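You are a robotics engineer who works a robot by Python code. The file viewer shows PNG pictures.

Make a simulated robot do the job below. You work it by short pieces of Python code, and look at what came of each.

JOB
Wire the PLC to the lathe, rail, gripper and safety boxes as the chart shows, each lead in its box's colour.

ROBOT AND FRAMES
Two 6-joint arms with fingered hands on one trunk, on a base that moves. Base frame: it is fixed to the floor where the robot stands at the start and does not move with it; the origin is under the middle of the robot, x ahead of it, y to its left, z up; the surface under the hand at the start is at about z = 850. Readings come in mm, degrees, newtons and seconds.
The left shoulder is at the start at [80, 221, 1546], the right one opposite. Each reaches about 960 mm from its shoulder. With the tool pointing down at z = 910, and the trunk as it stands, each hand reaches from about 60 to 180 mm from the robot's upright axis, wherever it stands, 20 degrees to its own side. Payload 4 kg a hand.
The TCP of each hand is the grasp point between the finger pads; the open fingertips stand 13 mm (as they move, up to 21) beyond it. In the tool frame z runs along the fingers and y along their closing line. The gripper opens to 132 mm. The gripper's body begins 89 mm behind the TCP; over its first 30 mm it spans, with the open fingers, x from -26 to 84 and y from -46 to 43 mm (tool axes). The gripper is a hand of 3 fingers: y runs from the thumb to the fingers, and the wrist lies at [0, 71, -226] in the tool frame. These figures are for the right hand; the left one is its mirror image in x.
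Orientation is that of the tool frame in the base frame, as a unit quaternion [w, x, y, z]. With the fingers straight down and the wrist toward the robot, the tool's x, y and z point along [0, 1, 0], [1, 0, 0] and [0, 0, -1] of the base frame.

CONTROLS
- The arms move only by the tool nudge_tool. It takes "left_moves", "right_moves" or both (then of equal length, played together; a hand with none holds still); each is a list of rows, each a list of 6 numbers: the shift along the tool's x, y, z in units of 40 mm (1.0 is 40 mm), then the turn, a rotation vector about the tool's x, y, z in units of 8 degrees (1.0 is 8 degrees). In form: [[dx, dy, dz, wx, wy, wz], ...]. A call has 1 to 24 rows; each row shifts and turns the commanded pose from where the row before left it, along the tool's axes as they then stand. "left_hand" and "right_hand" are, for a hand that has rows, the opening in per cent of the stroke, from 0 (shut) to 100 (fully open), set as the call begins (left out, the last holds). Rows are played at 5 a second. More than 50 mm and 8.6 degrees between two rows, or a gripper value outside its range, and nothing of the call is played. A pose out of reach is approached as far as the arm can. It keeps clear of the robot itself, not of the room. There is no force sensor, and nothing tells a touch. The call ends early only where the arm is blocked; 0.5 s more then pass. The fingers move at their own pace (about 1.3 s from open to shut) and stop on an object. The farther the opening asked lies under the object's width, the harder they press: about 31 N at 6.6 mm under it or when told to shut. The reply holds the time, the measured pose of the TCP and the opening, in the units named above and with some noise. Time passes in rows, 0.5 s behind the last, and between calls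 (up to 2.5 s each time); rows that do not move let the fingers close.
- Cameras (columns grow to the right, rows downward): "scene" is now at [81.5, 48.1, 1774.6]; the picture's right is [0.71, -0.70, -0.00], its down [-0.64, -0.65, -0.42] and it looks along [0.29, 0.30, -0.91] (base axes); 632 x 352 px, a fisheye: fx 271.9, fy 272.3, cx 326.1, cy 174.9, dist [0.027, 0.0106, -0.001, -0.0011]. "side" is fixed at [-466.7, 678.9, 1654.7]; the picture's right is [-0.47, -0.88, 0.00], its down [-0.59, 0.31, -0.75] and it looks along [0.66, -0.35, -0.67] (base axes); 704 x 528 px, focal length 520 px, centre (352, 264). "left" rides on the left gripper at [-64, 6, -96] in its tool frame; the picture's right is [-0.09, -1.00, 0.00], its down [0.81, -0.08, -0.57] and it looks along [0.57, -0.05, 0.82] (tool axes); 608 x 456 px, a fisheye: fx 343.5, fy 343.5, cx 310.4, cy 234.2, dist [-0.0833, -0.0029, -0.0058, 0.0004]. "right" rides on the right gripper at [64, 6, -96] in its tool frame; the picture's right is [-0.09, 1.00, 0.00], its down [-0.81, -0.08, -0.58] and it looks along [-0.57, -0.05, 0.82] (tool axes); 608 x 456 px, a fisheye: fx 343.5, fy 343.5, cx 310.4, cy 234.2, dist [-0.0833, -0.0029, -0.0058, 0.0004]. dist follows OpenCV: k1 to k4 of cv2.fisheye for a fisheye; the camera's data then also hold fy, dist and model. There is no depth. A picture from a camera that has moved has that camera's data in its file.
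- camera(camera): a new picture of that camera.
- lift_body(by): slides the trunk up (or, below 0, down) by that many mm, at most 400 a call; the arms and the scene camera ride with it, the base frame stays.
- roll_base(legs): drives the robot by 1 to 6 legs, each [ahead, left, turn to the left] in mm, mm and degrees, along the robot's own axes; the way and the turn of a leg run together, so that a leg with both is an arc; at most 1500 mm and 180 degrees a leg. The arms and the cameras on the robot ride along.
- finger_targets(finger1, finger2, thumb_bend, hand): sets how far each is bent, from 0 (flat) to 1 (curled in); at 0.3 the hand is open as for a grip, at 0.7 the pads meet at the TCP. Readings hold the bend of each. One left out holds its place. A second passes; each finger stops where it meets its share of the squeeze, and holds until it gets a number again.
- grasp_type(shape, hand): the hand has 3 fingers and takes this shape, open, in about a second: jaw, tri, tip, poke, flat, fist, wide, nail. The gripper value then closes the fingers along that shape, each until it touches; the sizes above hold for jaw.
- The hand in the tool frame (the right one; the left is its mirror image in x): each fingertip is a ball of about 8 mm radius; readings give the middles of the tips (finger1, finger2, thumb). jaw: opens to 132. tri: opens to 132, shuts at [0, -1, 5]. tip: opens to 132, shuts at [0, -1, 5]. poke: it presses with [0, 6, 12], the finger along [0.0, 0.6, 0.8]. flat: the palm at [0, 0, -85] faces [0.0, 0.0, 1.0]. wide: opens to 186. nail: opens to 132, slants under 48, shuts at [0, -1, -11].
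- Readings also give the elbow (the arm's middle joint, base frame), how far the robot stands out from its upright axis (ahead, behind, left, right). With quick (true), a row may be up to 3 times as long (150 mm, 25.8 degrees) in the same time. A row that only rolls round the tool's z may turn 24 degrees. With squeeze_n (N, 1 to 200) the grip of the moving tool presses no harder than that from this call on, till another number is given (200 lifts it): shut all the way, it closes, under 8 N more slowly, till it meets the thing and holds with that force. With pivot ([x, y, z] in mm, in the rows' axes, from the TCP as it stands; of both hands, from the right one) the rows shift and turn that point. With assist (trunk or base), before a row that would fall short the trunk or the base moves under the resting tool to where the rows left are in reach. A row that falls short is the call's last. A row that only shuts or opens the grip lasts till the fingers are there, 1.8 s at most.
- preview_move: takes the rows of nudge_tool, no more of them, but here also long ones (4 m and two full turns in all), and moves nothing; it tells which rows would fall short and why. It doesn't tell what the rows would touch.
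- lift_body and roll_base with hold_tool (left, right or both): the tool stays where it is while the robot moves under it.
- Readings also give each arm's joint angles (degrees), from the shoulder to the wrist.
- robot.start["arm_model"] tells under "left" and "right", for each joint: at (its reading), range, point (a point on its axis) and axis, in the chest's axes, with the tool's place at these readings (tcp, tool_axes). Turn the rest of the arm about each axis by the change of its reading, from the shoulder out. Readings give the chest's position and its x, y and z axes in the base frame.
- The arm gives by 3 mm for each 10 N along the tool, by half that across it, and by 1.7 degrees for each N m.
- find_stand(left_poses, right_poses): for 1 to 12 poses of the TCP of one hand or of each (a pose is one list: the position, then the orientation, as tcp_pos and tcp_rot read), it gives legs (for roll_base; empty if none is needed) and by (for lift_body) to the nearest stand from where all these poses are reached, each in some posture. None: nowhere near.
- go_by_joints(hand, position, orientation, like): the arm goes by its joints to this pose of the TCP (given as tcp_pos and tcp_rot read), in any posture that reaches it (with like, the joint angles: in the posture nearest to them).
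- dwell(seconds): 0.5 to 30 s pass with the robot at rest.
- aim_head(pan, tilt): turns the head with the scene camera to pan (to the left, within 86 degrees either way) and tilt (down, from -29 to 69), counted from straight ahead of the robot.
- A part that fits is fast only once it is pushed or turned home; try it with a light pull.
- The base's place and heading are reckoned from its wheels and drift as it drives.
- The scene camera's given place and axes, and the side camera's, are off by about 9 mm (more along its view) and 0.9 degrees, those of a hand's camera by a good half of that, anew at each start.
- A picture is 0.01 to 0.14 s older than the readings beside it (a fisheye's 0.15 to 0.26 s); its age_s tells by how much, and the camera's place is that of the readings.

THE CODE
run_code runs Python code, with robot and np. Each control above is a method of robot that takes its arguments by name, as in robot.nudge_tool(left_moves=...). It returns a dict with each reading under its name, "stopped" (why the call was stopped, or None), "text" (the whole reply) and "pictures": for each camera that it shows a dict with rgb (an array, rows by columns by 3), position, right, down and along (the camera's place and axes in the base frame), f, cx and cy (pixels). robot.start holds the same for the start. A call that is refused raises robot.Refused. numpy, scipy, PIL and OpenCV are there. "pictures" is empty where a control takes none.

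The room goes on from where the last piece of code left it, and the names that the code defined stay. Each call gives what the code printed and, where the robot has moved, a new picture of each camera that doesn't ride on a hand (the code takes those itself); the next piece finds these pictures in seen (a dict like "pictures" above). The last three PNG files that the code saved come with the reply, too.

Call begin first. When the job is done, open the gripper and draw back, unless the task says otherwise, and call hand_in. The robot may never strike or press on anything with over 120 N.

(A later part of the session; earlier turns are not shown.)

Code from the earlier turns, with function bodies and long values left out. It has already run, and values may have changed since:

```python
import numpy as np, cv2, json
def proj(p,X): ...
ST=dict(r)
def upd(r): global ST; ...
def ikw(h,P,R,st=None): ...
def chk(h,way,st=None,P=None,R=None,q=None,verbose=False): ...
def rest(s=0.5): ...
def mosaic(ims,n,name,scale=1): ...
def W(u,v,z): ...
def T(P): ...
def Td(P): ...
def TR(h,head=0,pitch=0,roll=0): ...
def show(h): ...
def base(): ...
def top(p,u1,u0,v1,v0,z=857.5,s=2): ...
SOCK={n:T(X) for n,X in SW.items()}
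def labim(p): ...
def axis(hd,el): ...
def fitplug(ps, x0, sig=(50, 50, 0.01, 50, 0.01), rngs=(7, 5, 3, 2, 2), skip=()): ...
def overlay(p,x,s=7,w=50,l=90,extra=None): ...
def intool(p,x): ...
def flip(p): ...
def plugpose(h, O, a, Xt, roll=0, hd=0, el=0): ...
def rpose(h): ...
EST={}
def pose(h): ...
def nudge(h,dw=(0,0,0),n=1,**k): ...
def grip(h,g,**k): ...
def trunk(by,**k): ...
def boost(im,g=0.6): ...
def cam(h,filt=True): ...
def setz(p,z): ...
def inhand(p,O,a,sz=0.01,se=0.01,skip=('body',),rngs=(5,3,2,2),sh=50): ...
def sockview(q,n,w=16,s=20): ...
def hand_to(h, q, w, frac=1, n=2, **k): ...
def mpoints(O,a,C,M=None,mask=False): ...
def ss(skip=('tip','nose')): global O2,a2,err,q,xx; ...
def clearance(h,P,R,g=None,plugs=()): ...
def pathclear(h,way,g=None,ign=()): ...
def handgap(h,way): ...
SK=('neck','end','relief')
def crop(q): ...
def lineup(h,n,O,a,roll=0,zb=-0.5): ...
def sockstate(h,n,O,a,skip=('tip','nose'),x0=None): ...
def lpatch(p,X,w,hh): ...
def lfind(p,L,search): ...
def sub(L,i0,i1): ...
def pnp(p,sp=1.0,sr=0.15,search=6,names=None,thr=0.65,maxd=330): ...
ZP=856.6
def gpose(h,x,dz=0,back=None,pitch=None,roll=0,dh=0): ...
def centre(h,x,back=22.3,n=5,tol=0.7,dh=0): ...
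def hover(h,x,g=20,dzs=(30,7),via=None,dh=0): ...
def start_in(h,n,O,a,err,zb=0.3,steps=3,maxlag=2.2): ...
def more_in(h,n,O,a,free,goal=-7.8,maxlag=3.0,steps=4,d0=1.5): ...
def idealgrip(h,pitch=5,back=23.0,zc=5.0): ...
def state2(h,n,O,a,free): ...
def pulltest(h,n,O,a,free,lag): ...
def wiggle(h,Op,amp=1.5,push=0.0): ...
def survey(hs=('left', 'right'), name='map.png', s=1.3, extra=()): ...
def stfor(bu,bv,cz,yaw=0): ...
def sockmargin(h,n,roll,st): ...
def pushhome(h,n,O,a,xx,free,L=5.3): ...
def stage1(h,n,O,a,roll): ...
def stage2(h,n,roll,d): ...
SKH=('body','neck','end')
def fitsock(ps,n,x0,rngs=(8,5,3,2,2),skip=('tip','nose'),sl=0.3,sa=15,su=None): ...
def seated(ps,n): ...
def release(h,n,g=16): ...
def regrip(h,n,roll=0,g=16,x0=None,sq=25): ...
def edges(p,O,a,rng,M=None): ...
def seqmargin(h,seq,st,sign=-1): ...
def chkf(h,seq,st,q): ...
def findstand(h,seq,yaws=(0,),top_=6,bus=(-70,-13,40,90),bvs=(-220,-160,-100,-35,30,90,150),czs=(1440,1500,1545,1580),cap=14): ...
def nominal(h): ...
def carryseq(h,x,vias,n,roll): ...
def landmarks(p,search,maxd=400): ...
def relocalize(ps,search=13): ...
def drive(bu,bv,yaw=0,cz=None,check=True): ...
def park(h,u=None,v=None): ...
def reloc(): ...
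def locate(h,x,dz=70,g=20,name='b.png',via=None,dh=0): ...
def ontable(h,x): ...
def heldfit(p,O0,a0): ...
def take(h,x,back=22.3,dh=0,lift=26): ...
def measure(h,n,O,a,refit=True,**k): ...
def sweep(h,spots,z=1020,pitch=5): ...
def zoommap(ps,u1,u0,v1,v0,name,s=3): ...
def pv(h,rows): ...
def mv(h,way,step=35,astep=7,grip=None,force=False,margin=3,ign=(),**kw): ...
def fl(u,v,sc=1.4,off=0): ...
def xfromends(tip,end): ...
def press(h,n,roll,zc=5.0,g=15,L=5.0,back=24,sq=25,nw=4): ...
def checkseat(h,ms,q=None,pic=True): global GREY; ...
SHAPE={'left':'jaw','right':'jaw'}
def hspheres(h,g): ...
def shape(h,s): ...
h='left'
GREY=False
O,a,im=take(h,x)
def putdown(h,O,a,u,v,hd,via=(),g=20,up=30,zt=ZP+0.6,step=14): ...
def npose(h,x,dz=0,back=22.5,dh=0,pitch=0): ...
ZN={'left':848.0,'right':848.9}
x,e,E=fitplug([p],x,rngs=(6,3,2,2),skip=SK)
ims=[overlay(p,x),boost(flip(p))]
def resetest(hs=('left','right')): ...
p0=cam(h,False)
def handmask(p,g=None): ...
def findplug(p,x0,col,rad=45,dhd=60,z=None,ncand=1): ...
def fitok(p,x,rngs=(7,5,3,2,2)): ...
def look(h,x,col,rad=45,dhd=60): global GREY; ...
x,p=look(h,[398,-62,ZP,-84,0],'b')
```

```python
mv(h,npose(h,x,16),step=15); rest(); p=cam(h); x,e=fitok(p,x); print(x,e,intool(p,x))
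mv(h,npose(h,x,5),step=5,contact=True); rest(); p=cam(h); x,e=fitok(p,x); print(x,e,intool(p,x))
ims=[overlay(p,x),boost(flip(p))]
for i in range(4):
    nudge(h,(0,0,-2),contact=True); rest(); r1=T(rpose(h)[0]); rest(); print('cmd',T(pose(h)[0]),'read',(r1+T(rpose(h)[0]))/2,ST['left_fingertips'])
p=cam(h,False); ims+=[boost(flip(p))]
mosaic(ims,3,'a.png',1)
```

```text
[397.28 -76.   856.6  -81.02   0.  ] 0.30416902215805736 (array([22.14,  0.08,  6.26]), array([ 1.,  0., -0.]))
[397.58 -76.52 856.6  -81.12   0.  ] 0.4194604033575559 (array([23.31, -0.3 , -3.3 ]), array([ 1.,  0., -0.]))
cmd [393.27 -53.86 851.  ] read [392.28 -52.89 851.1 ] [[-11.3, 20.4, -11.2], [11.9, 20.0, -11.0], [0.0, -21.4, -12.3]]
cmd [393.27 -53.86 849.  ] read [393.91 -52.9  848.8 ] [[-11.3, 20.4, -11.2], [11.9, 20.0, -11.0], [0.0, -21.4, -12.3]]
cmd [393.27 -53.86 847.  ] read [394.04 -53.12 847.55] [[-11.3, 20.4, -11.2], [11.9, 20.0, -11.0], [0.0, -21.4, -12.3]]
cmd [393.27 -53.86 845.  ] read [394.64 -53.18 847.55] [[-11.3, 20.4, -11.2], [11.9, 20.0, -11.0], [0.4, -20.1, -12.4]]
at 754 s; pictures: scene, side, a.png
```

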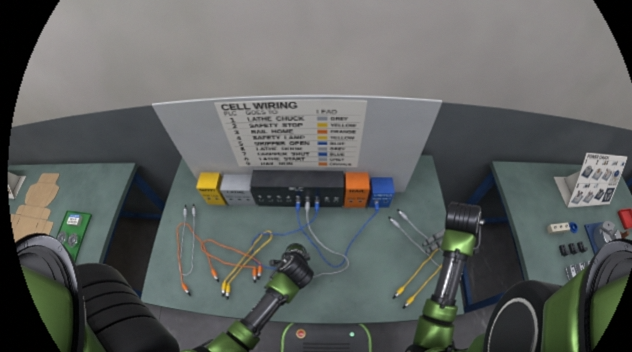

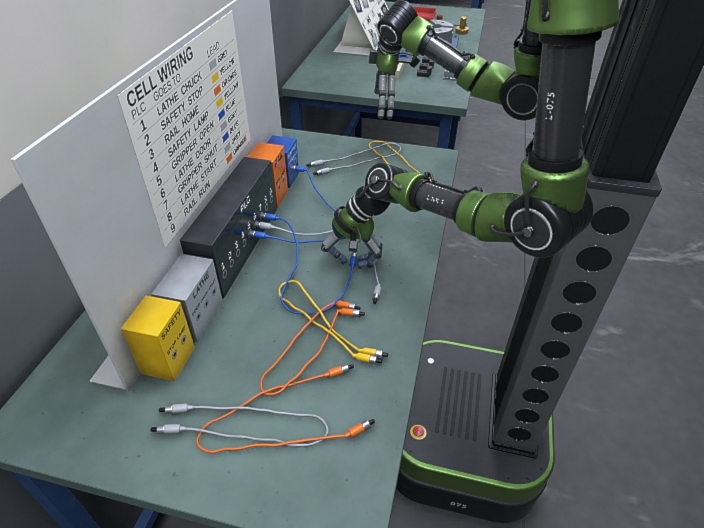

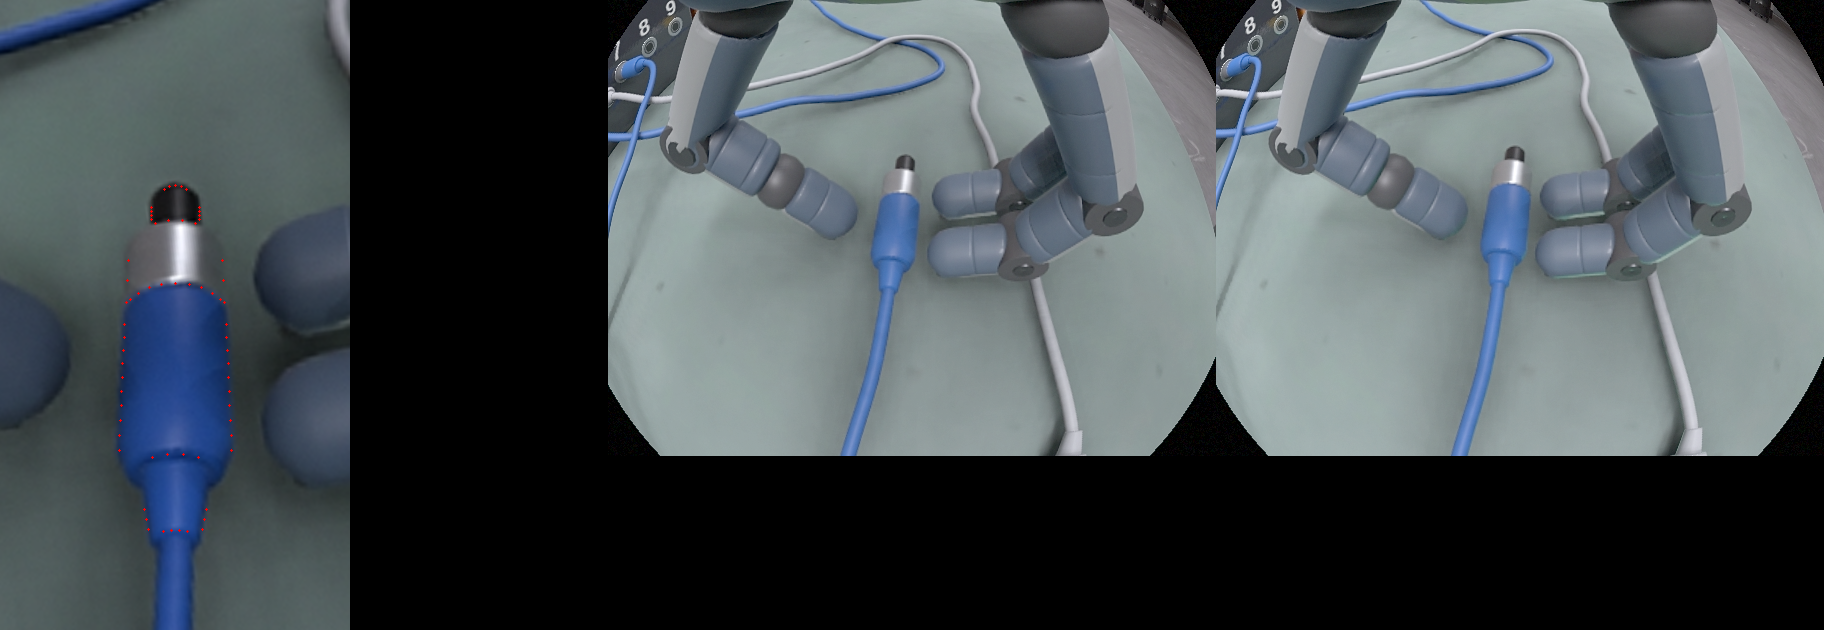

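```python
ZN={'left':847.5,'right':848.4}
p=setz(cam(h,False),ZN[h]); x,e=fitok(p,x); O,a=intool(p,x); print(O,a,e)
grip(h,0,squeeze_n=5); rest(); p1=setz(cam(h,False),ZN[h]); O,a,x1,e=heldfit(p1,O,a); print('held',O,a,round(e,2),ST[h+'_grip_width'],ST['left_fingertips'])
nudge(h,(0,0,18),n=3); rest(); p2=cam(h); O,a,x2,e=inhand(p2,O,a,skip=SKH); print('lifted',O,a,round(e,2),ST[h+'_grip_width'],ST['left_fingertips'])
ims=[overlay(p1,x1),overlay(p2,x2)]
grip(h,0,squeeze_n=12); rest(); p2=cam(h); O,a,x2,e=inhand(p2,O,a,skip=SKH); print('12N',O,a,round(e,2),ST[h+'_grip_width'],ST['left_fingertips']); ims.append(overlay(p2,x2))
mosaic(ims+[boost(flip(p2))],4,'a.png',0.8)
```

```text
[22.47  0.42 -9.14] [ 1. -0. -0.] 0.3204283668562863
held [22.87 -1.09 -9.14] [ 1.    0.02 -0.  ] 0.31 13.4 [[-12.0, 13.3, -11.3], [11.7, 14.4, -11.0], [0.4, -14.0, -13.2]]
lifted [22.38 -1.02 -9.14] [ 1.    0.02 -0.  ] 0.31 12.8 [[-12.0, 13.3, -11.3], [11.7, 14.4, -11.0], [-0.2, -14.9, -13.7]]
12N [22.58 -0.71 -9.14] [ 1.    0.03 -0.  ] 0.4 11.8 [[-12.0, 13.3, -11.3], [11.7, 14.4, -11.0], [0.2, -13.1, -13.3]]
at 759 s; pictures: scene, side, a.png
```

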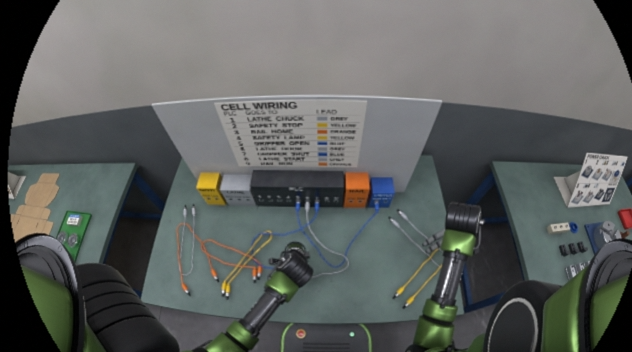

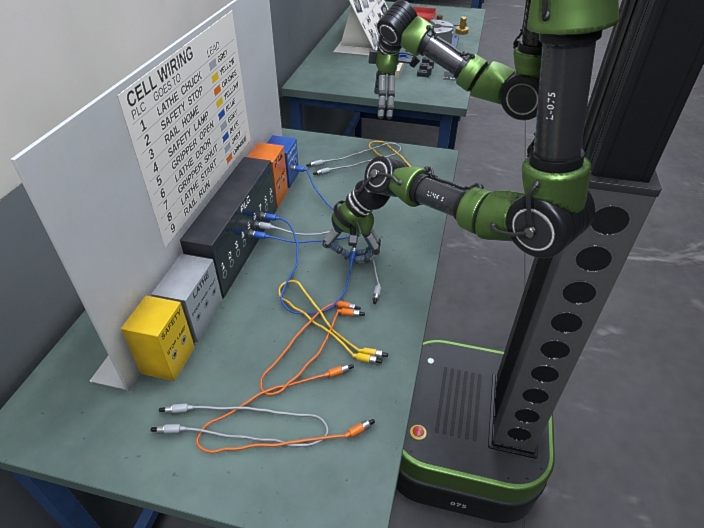

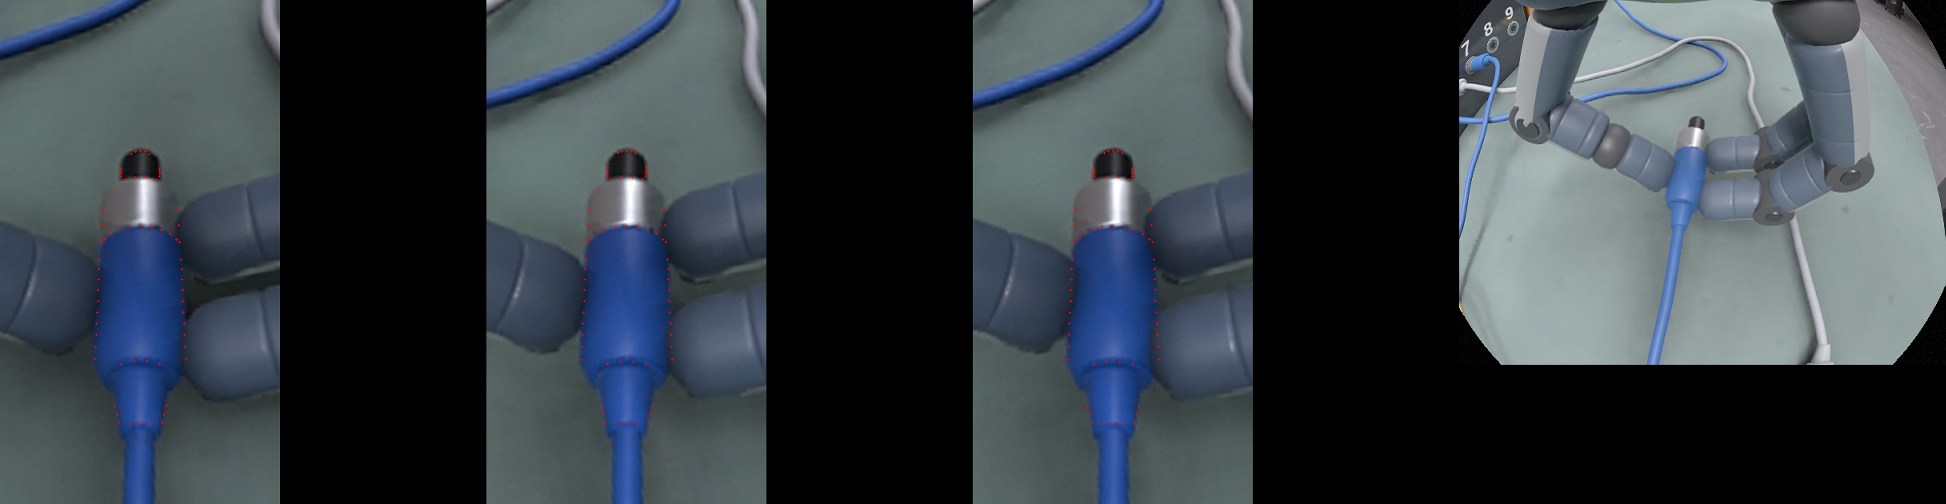

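```python
def gcheck(h,O,a,ims=None):
    rest(); p=cam(h); O2,a2,x,e=inhand(p,O,a,skip=SKH); wd=ST[h+'_grip_width']; print('  grip',O2,a2,'e %.2f'%e,'w',wd,'at',x)
    if ims is not None: ims.append(overlay(p,x,s=5))
    return O2,a2,(wd>9 and 0.02<e<0.7 and abs(O2[0]-O[0])<1.5)
ims=[]; sd=[]
for (u,v) in ((402,-130),(410,-190),(420,-250)):
    mv(h,plugpose(h,O,a,[u,v,880],0,hd=-82,el=2),step=8,astep=4); O,a,ok=gcheck(h,O,a,ims); sd.append(cam('side')['rgb'][180:470,200:450])
    if not ok: break
mosaic(ims,4,'a.png',1); mosaic(sd,3,'b.png',2.2)
```

```text
grip [22.62 -0.67 -9.14] [ 1.    0.03 -0.  ] e 0.40 w 11.8 at [ 402.   -129.43  879.87  -81.91    2.03]
  grip [22.37 -0.65 -9.15] [ 1.    0.03 -0.  ] e 0.43 w 12.0 at [ 411.08 -189.91  880.2   -82.17    2.27]
  grip [22.35 -0.78 -9.15] [ 1.    0.03 -0.  ] e 0.49 w 11.5 at [ 420.02 -250.08  879.78  -82.04    2.15]
at 769 s; pictures: scene, side, a.png, b.png
```

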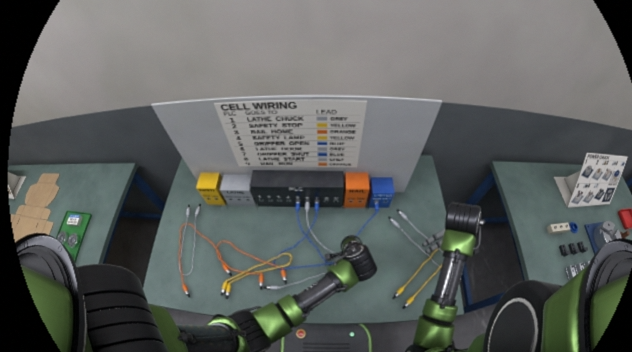

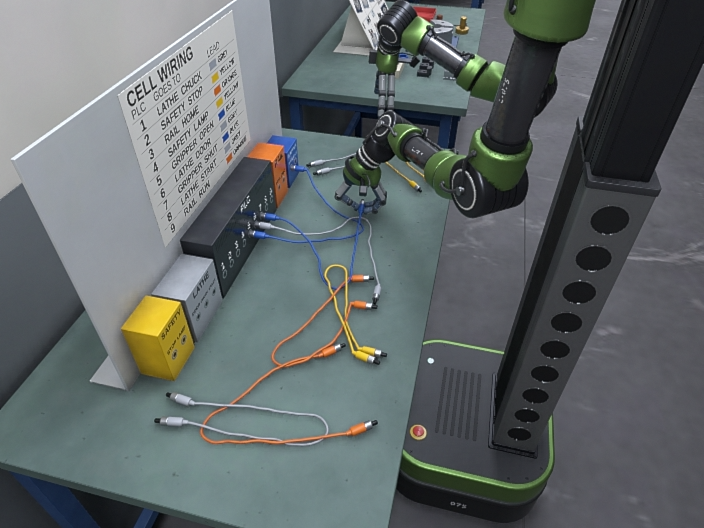

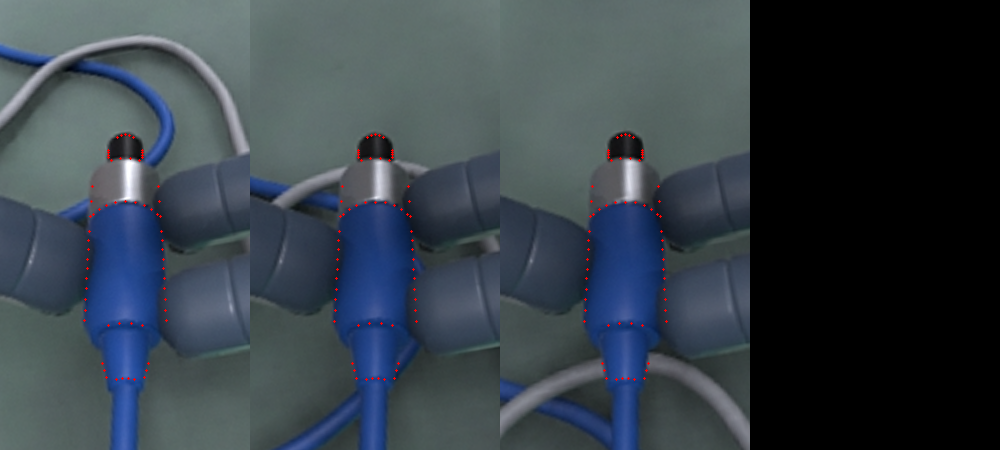

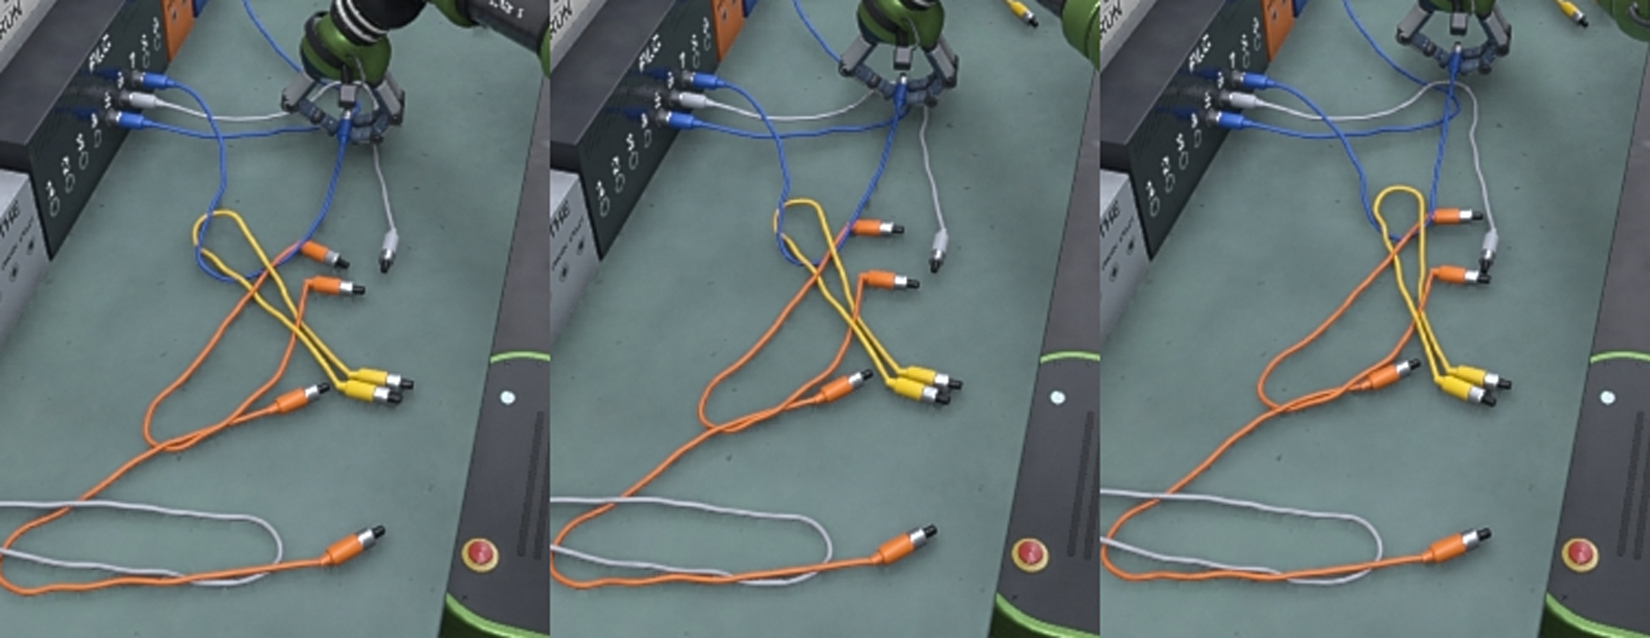

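```python
ims=[]; sd=[]
for (u,v) in ((432,-300),(445,-350),(455,-390)):
    try: mv(h,plugpose(h,O,a,[u,v,880],0,hd=-80,el=2),step=8,astep=4)
    except RuntimeError as e: print(e); break
    O,a,ok=gcheck(h,O,a,ims); sd.append(cam('side')['rgb'][140:470,200:450])
    if not ok: break
mosaic(ims,4,'a.png',1); mosaic(sd,3,'b.png',2.2); show(h)
```

```text
grip [22.25 -0.67 -9.16] [ 1.    0.04 -0.  ] e 0.31 w 11.7 at [ 430.58 -299.34  879.99  -80.48    1.9 ]
  grip [22.23 -0.68 -9.16] [ 1.    0.04 -0.  ] e 0.32 w 11.7 at [ 444.72 -349.48  879.52  -80.14    1.85]
clearance {'box': 114.6, 'board': 184.4, 'table': 22.1, 'plug': 71.4} hands 7.713446603427684
left UVZ [ 439.54 -328.55  869.93] head -77.9 z [ 0.01 -0.03 -1.  ] grip 11.7 q [-57.8, 17.7, 0.0, 61.8, -40.4, -67.6, -97.5]
at 775 s; pictures: scene, side, a.png, b.png
```

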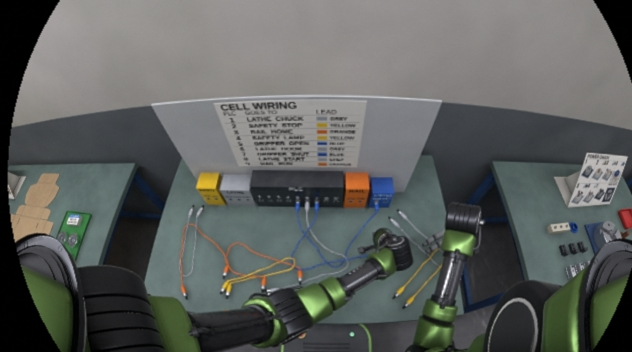

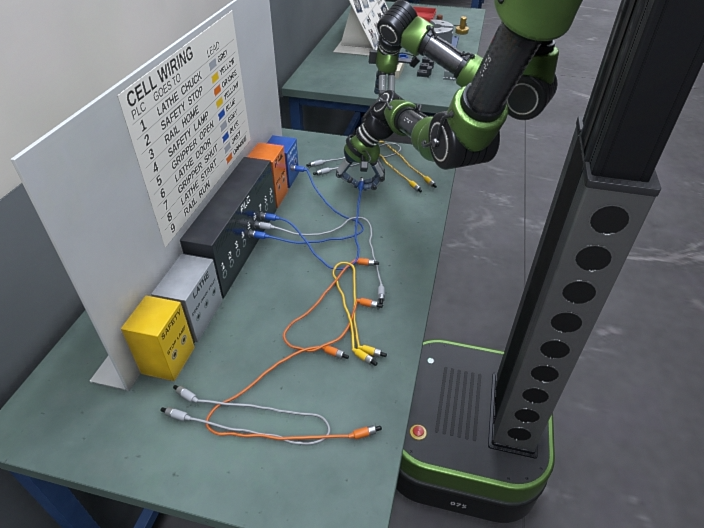

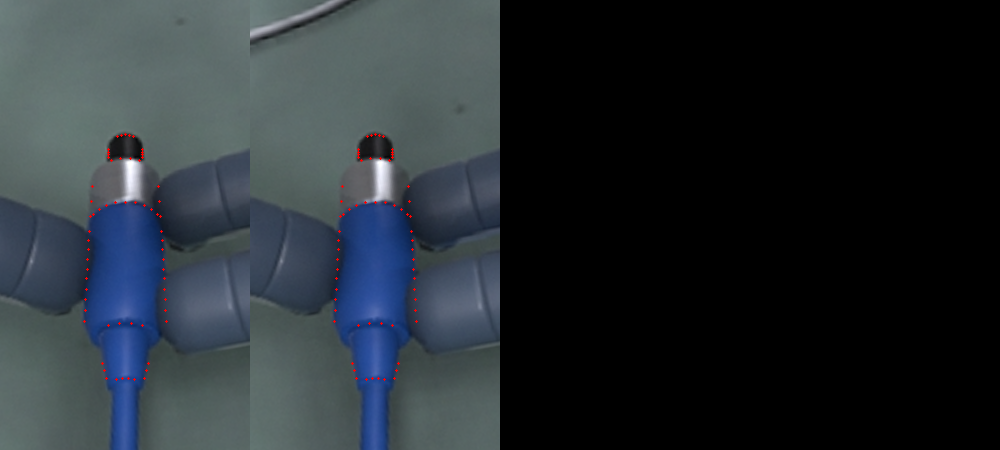

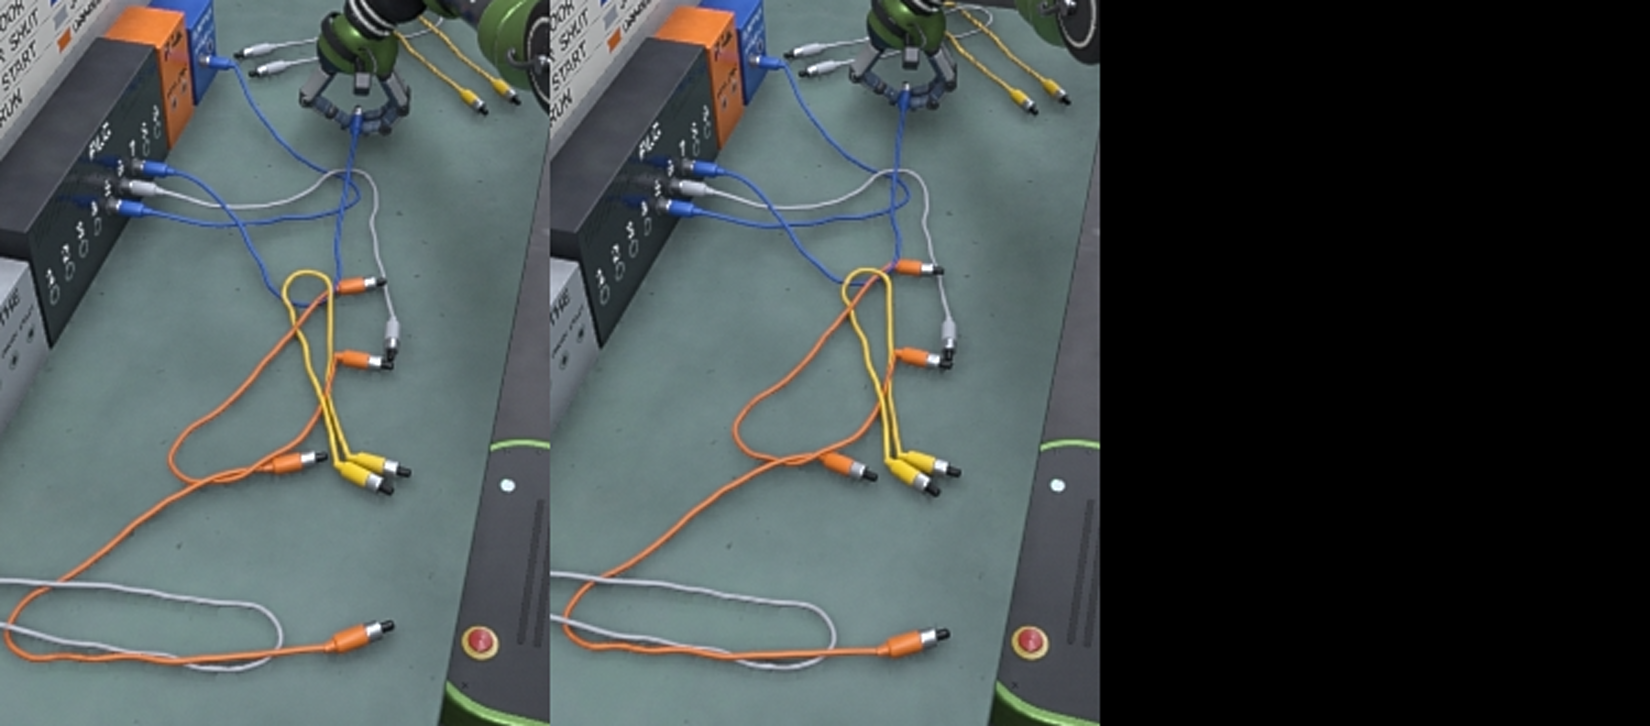

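```python
mv('right',(W(380,-720,1060),TR('right',10,5)))
for w_ in ((455,-390),(465,-430),(475,-460)): print(chk(h,[plugpose(h,O,a,[*w_,880],0,hd=-75,el=2)]))
r=upd(robot.lift_body(by=-70.0,hold_tool='left')); rest(); resetest(); show(h); print(base())
O,a,ok=gcheck(h,O,a)
ims=[]; sd=[]
for (u,v) in ((455,-390),(465,-430),(475,-465)):
    try: mv(h,plugpose(h,O,a,[u,v,880],0,hd=-78,el=2),step=8,astep=4)
    except RuntimeError as e: print(e); break
    O,a,ok=gcheck(h,O,a,ims); sd.append(cam('side')['rgb'][120:470,200:450])
    if not ok: break
mosaic(ims,4,'a.png',1); mosaic(sd,3,'b.png',2.2); show(h)
```

```text
(29.4, 5.6, array([-58.86,  27.33,   0.  ,  46.55, -42.22, -67.31, -88.58]))
(2.8, 13.7, array([-60.09,  42.05,   0.  ,  19.94, -46.33, -59.57, -78.39]))
(-99, 999, array([-59.91,  45.72,   0.  ,  12.45, -48.31, -56.09, -76.08]))
left UVZ [ 439.05 -327.91  869.8 ] head -77.9 z [ 0.01 -0.03 -1.  ] grip 11.6 q [-57.8, 15.3, 0.0, 77.0, -37.8, -77.6, -106.0]
[  30.83 -152.38    0.13 1472.  ]
  grip [22.29 -0.81 -9.15] [ 1.    0.03 -0.  ] e 0.49 w 11.6 at [ 444.58 -349.08  879.52  -79.61    1.8 ]
  grip [22.26 -0.83 -9.16] [ 1.    0.03 -0.  ] e 0.48 w 11.6 at [ 455.49 -390.05  880.34  -78.08    2.31]
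  grip [22.12 -0.71 -9.16] [ 1.    0.03 -0.  ] e 0.44 w 11.5 at [ 464.54 -429.32  879.98  -78.3     2.31]
  grip [22.16 -0.8  -9.16] [ 1.    0.03 -0.  ] e 0.41 w 11.5 at [ 474.88 -464.96  880.56  -77.69    2.2 ]
left UVZ [ 468.8  -444.    870.46] head -76.1 z [ 0.01 -0.03 -1.  ] grip 11.5 q [-61.3, 39.4, 0.0, 38.4, -41.2, -69.5, -91.7]
at 789 s; pictures: scene, side, a.png, b.png
```

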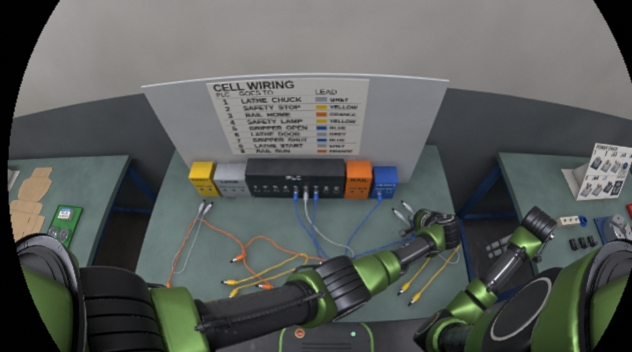

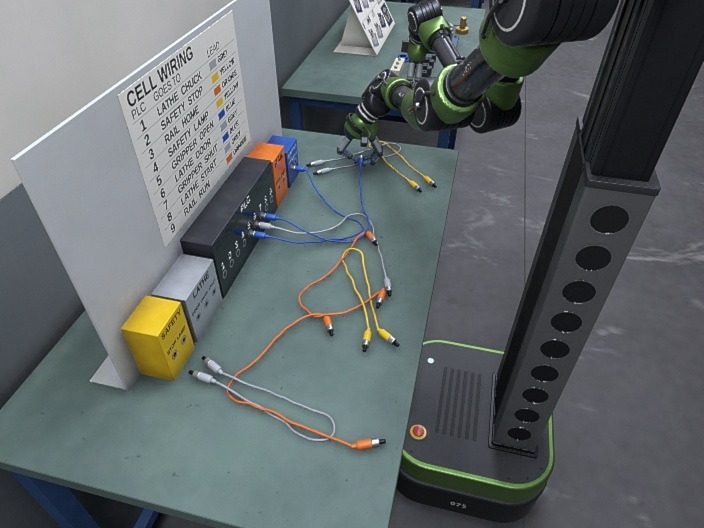

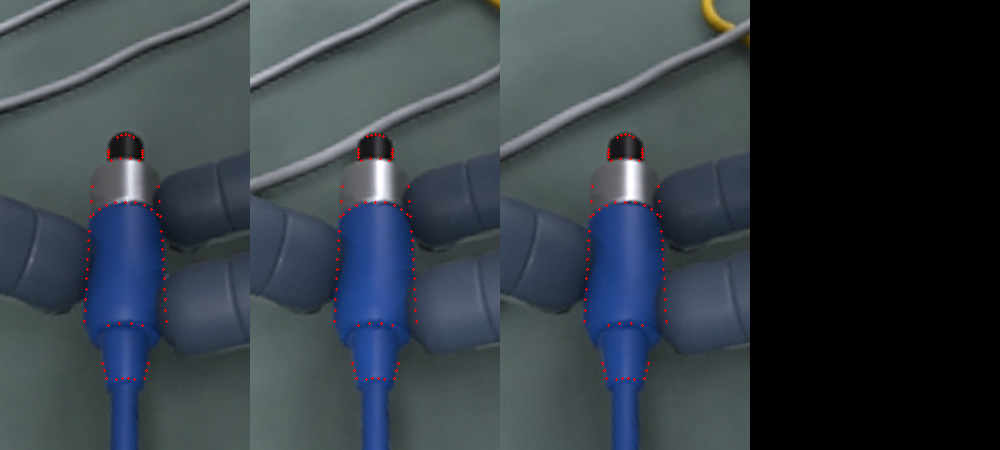

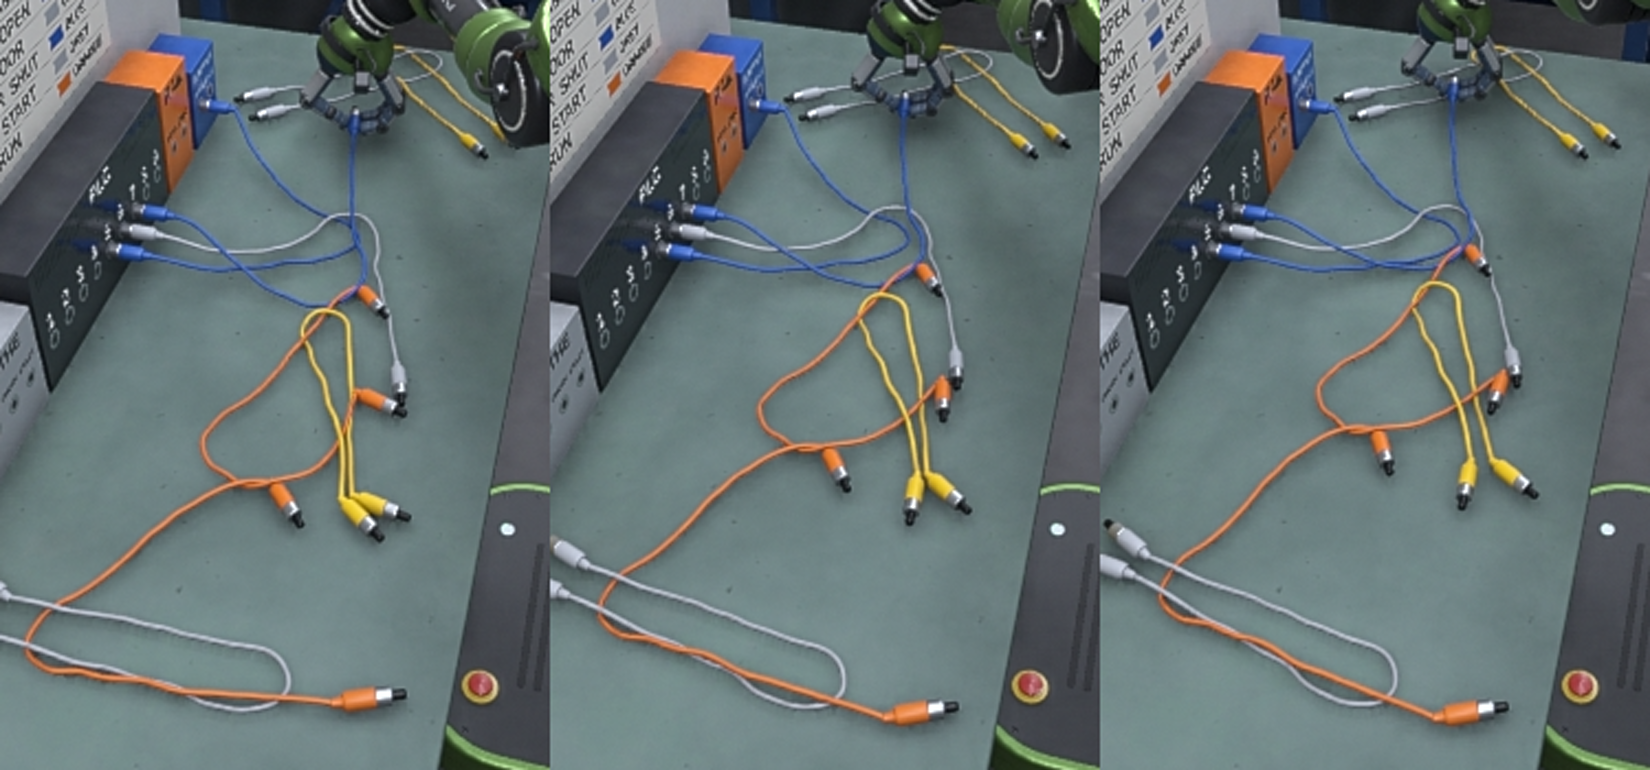

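```python
def putdown(h,O,a,u,v,hd,col,via=(),g=22,up=45,step=14):
    mv(h,list(via)+[plugpose(h,O,a,[u,v,ZP+10],0,hd=hd)],step=step,astep=5)
    nudge(h,(0,0,-10.2),n=3,contact=True); grip(h,g); rest(); nudge(h,(0,0,up),n=4,contact=True); rest(); resetest([h])
    try: x,p=look(h,[u,v,ZP,hd,0],col)
    except RuntimeError as e: print(e); x=np.array([u,v,ZP,hd,0.]); p=cam(h)
    return x,p
try: mv(h,plugpose(h,O,a,[478,-488,882],0,hd=-78,el=2),step=8,astep=4)
except RuntimeError as e: print(e)
x,p=putdown(h,O,a,495,-385,-45,'b',via=[plugpose(h,O,a,[485,-420,880],0,hd=-60)])
mosaic([overlay(p,x),top(p,620,380,-240,-480,z=ZP,s=2.6)],2,'a.png',1)
```

```text
path bad margin -99 jump 999 [-61.2   44.31   0.    29.04 -42.39 -66.19 -88.92]
look [ 492.3  -387.35  856.6   -62.9     0.  ] score 1.61 e 0.23
at 796 s; pictures: scene, side, a.png
```

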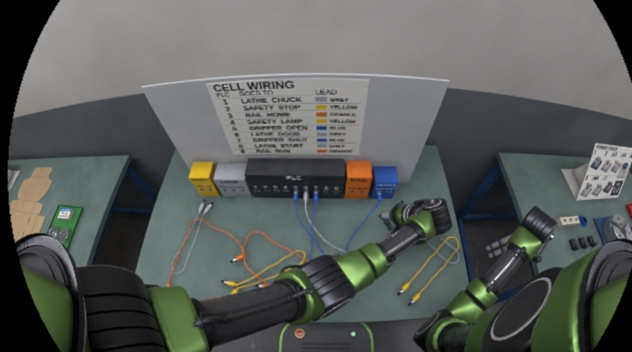

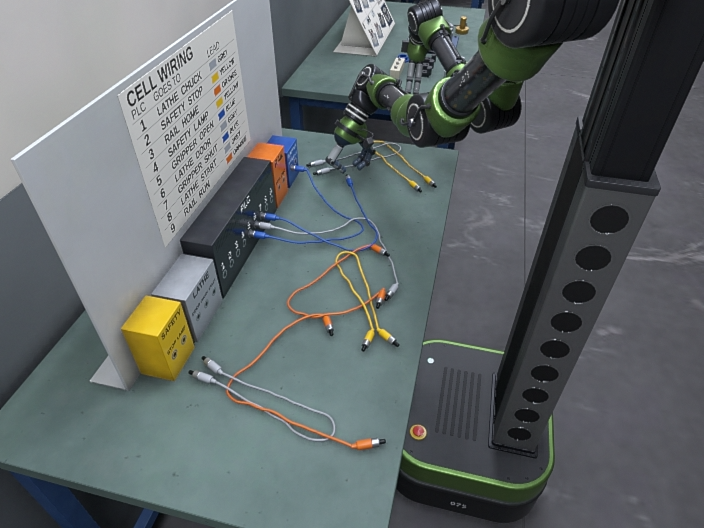

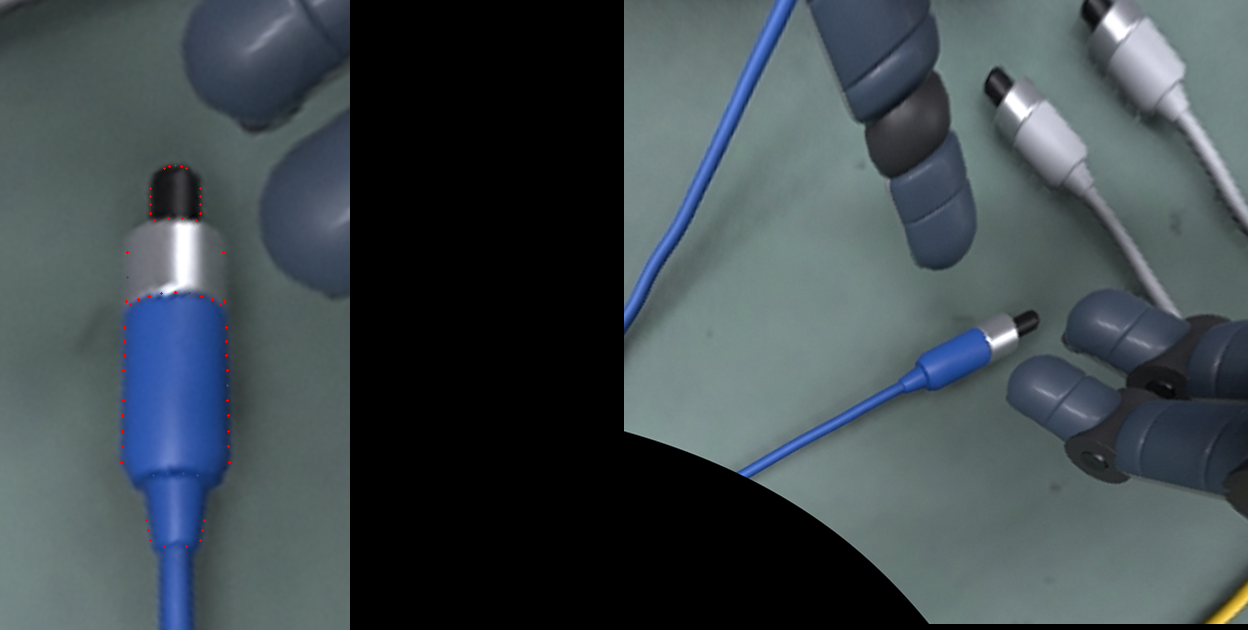

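```python
xB=x.copy()
nudge('left',(-20,40,70),n=3); mv('left',(W(420,150,1030),TR('left',-30,5)),grip=100)
trunk(80); print(base())
def nailgrip(h,back=22.4,oz=-9.1): 
    s=1 if h=='left' else -1; return np.array([s*back,-0.7,oz]),np.array([s*1.,0,0])
sv=dict(SHAPE); SHAPE.update(left='nail',right='nail')
for hh,rolls,nb in(('right',(20,25,30,35),['OPEN']),('right',(-10,-15,-20,-25),['X']),('left',(10,15,20,25),['OPEN']),('left',(-20,-25,-30,-35),['X'])):
    SOCK['X']=SOCK['SHUT']+[0,-35,0]
    for roll_ in rolls:
        out=[]
        for du in(-7,0):
            w=plugpose(hh,*nailgrip(hh),SOCK['SHUT']+[du,0,0],roll_); out.append([round(float(clearance(hh,*w,g_,nb)[k]),1) for g_ in(12,20) for k in('plug','box')])
        s_=ikw(hh,*w); print(hh,roll_,out,s_[0][0] if s_ else None)
    del SOCK['X']
SHAPE.update(sv)
print(ikw('right',*npose('right',xB,0))[:2])
```

```text
[  30.83 -152.38    0.13 1550.  ]
right 20 [[0.8, 6.4, 0.4, 6.4], [0.8, -0.6, 0.4, -0.6]] 32.75241665508386
right 25 [[3.5, 6.4, 2.8, 6.4], [3.5, -0.6, 2.8, -0.6]] 33.885297441840365
right 30 [[6.1, 6.4, 5.2, 6.4], [6.1, -0.6, 5.2, -0.6]] 35.00150390875561
right 35 [[8.1, 6.4, 7.6, 6.5], [8.1, -0.6, 7.6, -0.5]] 36.117514427461686
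right -10 [[0.3, 6.4, -1.1, 6.4], [0.3, -0.6, -1.1, -0.6]] 25.438195694056233
right -15 [[2.8, 6.4, 1.0, 6.4], [2.8, -0.6, 1.0, -0.6]] 24.252714215048343
right -20 [[5.2, 6.4, 3.2, 6.4], [5.2, -0.6, 3.2, -0.6]] 19.057788196807575
right -25 [[7.0, 4.7, 5.3, 4.7], [7.0, -1.0, 5.3, -1.0]] 6.731870466961173
left 10 [[0.3, 8.6, -1.1, 8.9], [0.3, 1.6, -1.1, 1.9]] None
left 15 [[2.8, 8.6, 1.1, 8.9], [2.8, 1.6, 1.1, 1.9]] None
left 20 [[5.2, 8.6, 3.2, 8.9], [5.2, 1.6, 3.2, 1.9]] None
left 25 [[7.0, 8.6, 5.3, 8.8], [7.0, 1.6, 5.3, 1.9]] None
left -20 [[0.7, 6.8, 0.4, 7.0], [0.7, 0.1, 0.4, 0.4]] None
left -25 [[3.5, 4.8, 2.7, 4.8], [3.5, -1.3, 2.7, -1.3]] None
left -30 [[6.1, -0.1, 5.1, -0.1], [6.1, -4.5, 5.1, -4.5]] None
left -35 [[8.1, -8.6, 7.5, -8.6], [8.1, -8.6, 7.5, -8.6]] None
[(np.float64(1.5489295175228506), array([  -5.03,   12.08,    0.  ,   64.16,  -15.39, -113.45,  -23.44])), (np.float64(-0.6091674598171721), array([ -5.03,  12.08,   0.  ,  64.16, 164.61, 113.45, 156.56]))]
at 803 s; pictures: scene, side
```

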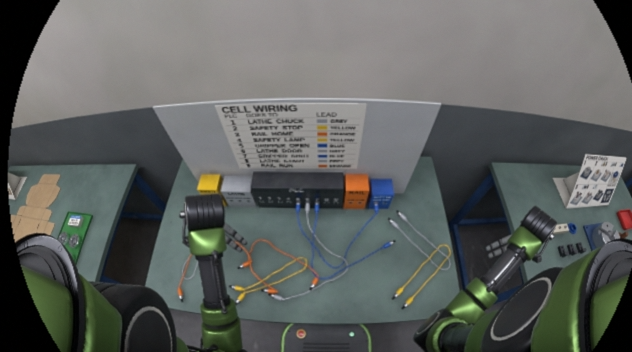

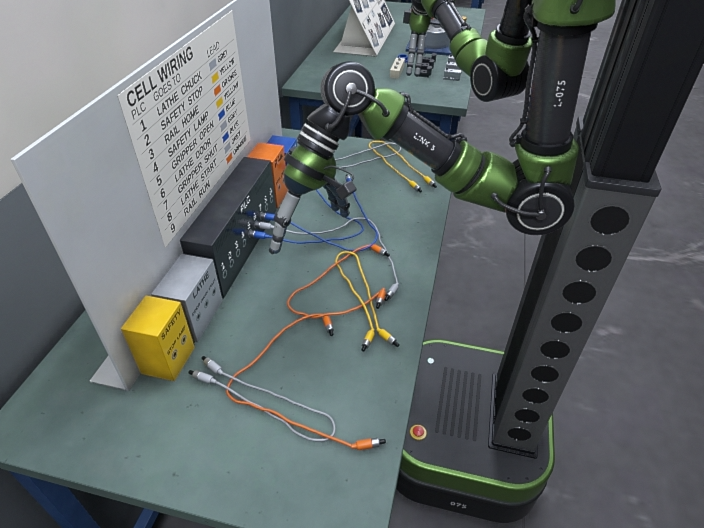

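```python
def napproach(h,x,col,dh=0,g=20,via=(),rad=45,dhd=60,z0=70):
    x=np.array(x,float); x[2]=ZP; x[4]=0
    if via: mv(h,list(via))
    shape(h,'nail'); mv(h,npose(h,x,z0,dh=dh),grip=g); x,p=look(h,x,col,rad,dhd)
    mosaic([top(p,x[0]+110,x[0]-110,x[1]+130,x[1]-130,z=ZP,s=3),overlay(p,x)],2,'b.png'); return x,p
def ntake(h,x,dh=0,lift=20,sq=12,back=22.5):
    mv(h,npose(h,x,24,dh=dh,back=back),step=18); rest(); p=cam(h); x,e=fitok(p,x); ims=[overlay(p,x)]
    mv(h,npose(h,x,12,dh=dh,back=back),step=12); rest(); p=cam(h); x,e=fitok(p,x,(5,3,2,2)); O,a=intool(p,x); c=O-a*back
    if abs(c[1])>2.5: mv(h,npose(h,x,12,dh=dh,back=back)); rest(); p=cam(h); x,e=fitok(p,x,(5,3,2,2))
    mv(h,npose(h,x,-1.2,dh=dh,back=back),step=4,contact=True,margin=0); rest()
    for i in range(4):
        p=setz(cam(h,False),ZN[h]); x,e=fitok(p,x,(5,3,2,2)); O,a=intool(p,x); c=O-a*back; zr=T(rpose(h)[0])[2]; print(' O',O,'a',a,'e %.2f'%e,'z %.1f'%zr)
        if zr>ZN[h]+2.2: raise RuntimeError('hand stands high')
        if (abs(c[0])<0.9 and abs(c[1]+0.3)<1.6) or i==3: break
        d=Td(p['R']@np.array([c[0],c[1]+0.3,0])); d[2]=0; nudge(h,d*0.9,n=2,contact=True); rest()
    nudge(h,(0,0,-1.2),contact=True); grip(h,0,squeeze_n=5); rest()
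    s=1 if h=='left' else -1; p1=setz(cam(h,False),ZN[h]); O,a,x1,e=heldfit(p1,np.array([c[0]+s*back,0,O[2]]),np.array([s*1.,0,0])); print('held',O,a,round(e,2),ST[h+'_grip_width'])
    nudge(h,(0,0,lift),n=3); grip(h,0,squeeze_n=sq); rest(); p2=cam(h); O,a,x2,e=inhand(p2,O,a,skip=SKH); print('lifted',O,a,round(e,2),ST[h+'_grip_width'])
    if ST[h+'_grip_width']<9: raise RuntimeError('not held')
    return O,a,ims+[overlay(p,x),overlay(p1,x1),overlay(p2,x2)]
trunk(35); h='right'
x,p=napproach(h,xB,'b',dh=14,via=[(W(470,-420,980),TR(h,-20,0))],z0=50)
O,a,ims=ntake(h,x,dh=12)
mosaic(ims,4,'a.png',0.8)
```

```text
look [ 491.25 -386.65  856.6   -62.84   -0.  ] score 1.58 e 0.27
 O [-22.03  -5.22  -8.24] a [-0.98 -0.21 -0.  ] e 0.31 z 848.4
held [-24.28  -3.41  -8.24] [-0.99 -0.14  0.  ] 0.29 12.1
lifted [-24.34  -2.98  -8.24] [-0.99 -0.13  0.  ] 0.55 10.0
at 819 s; pictures: scene, side, b.png, a.png
```

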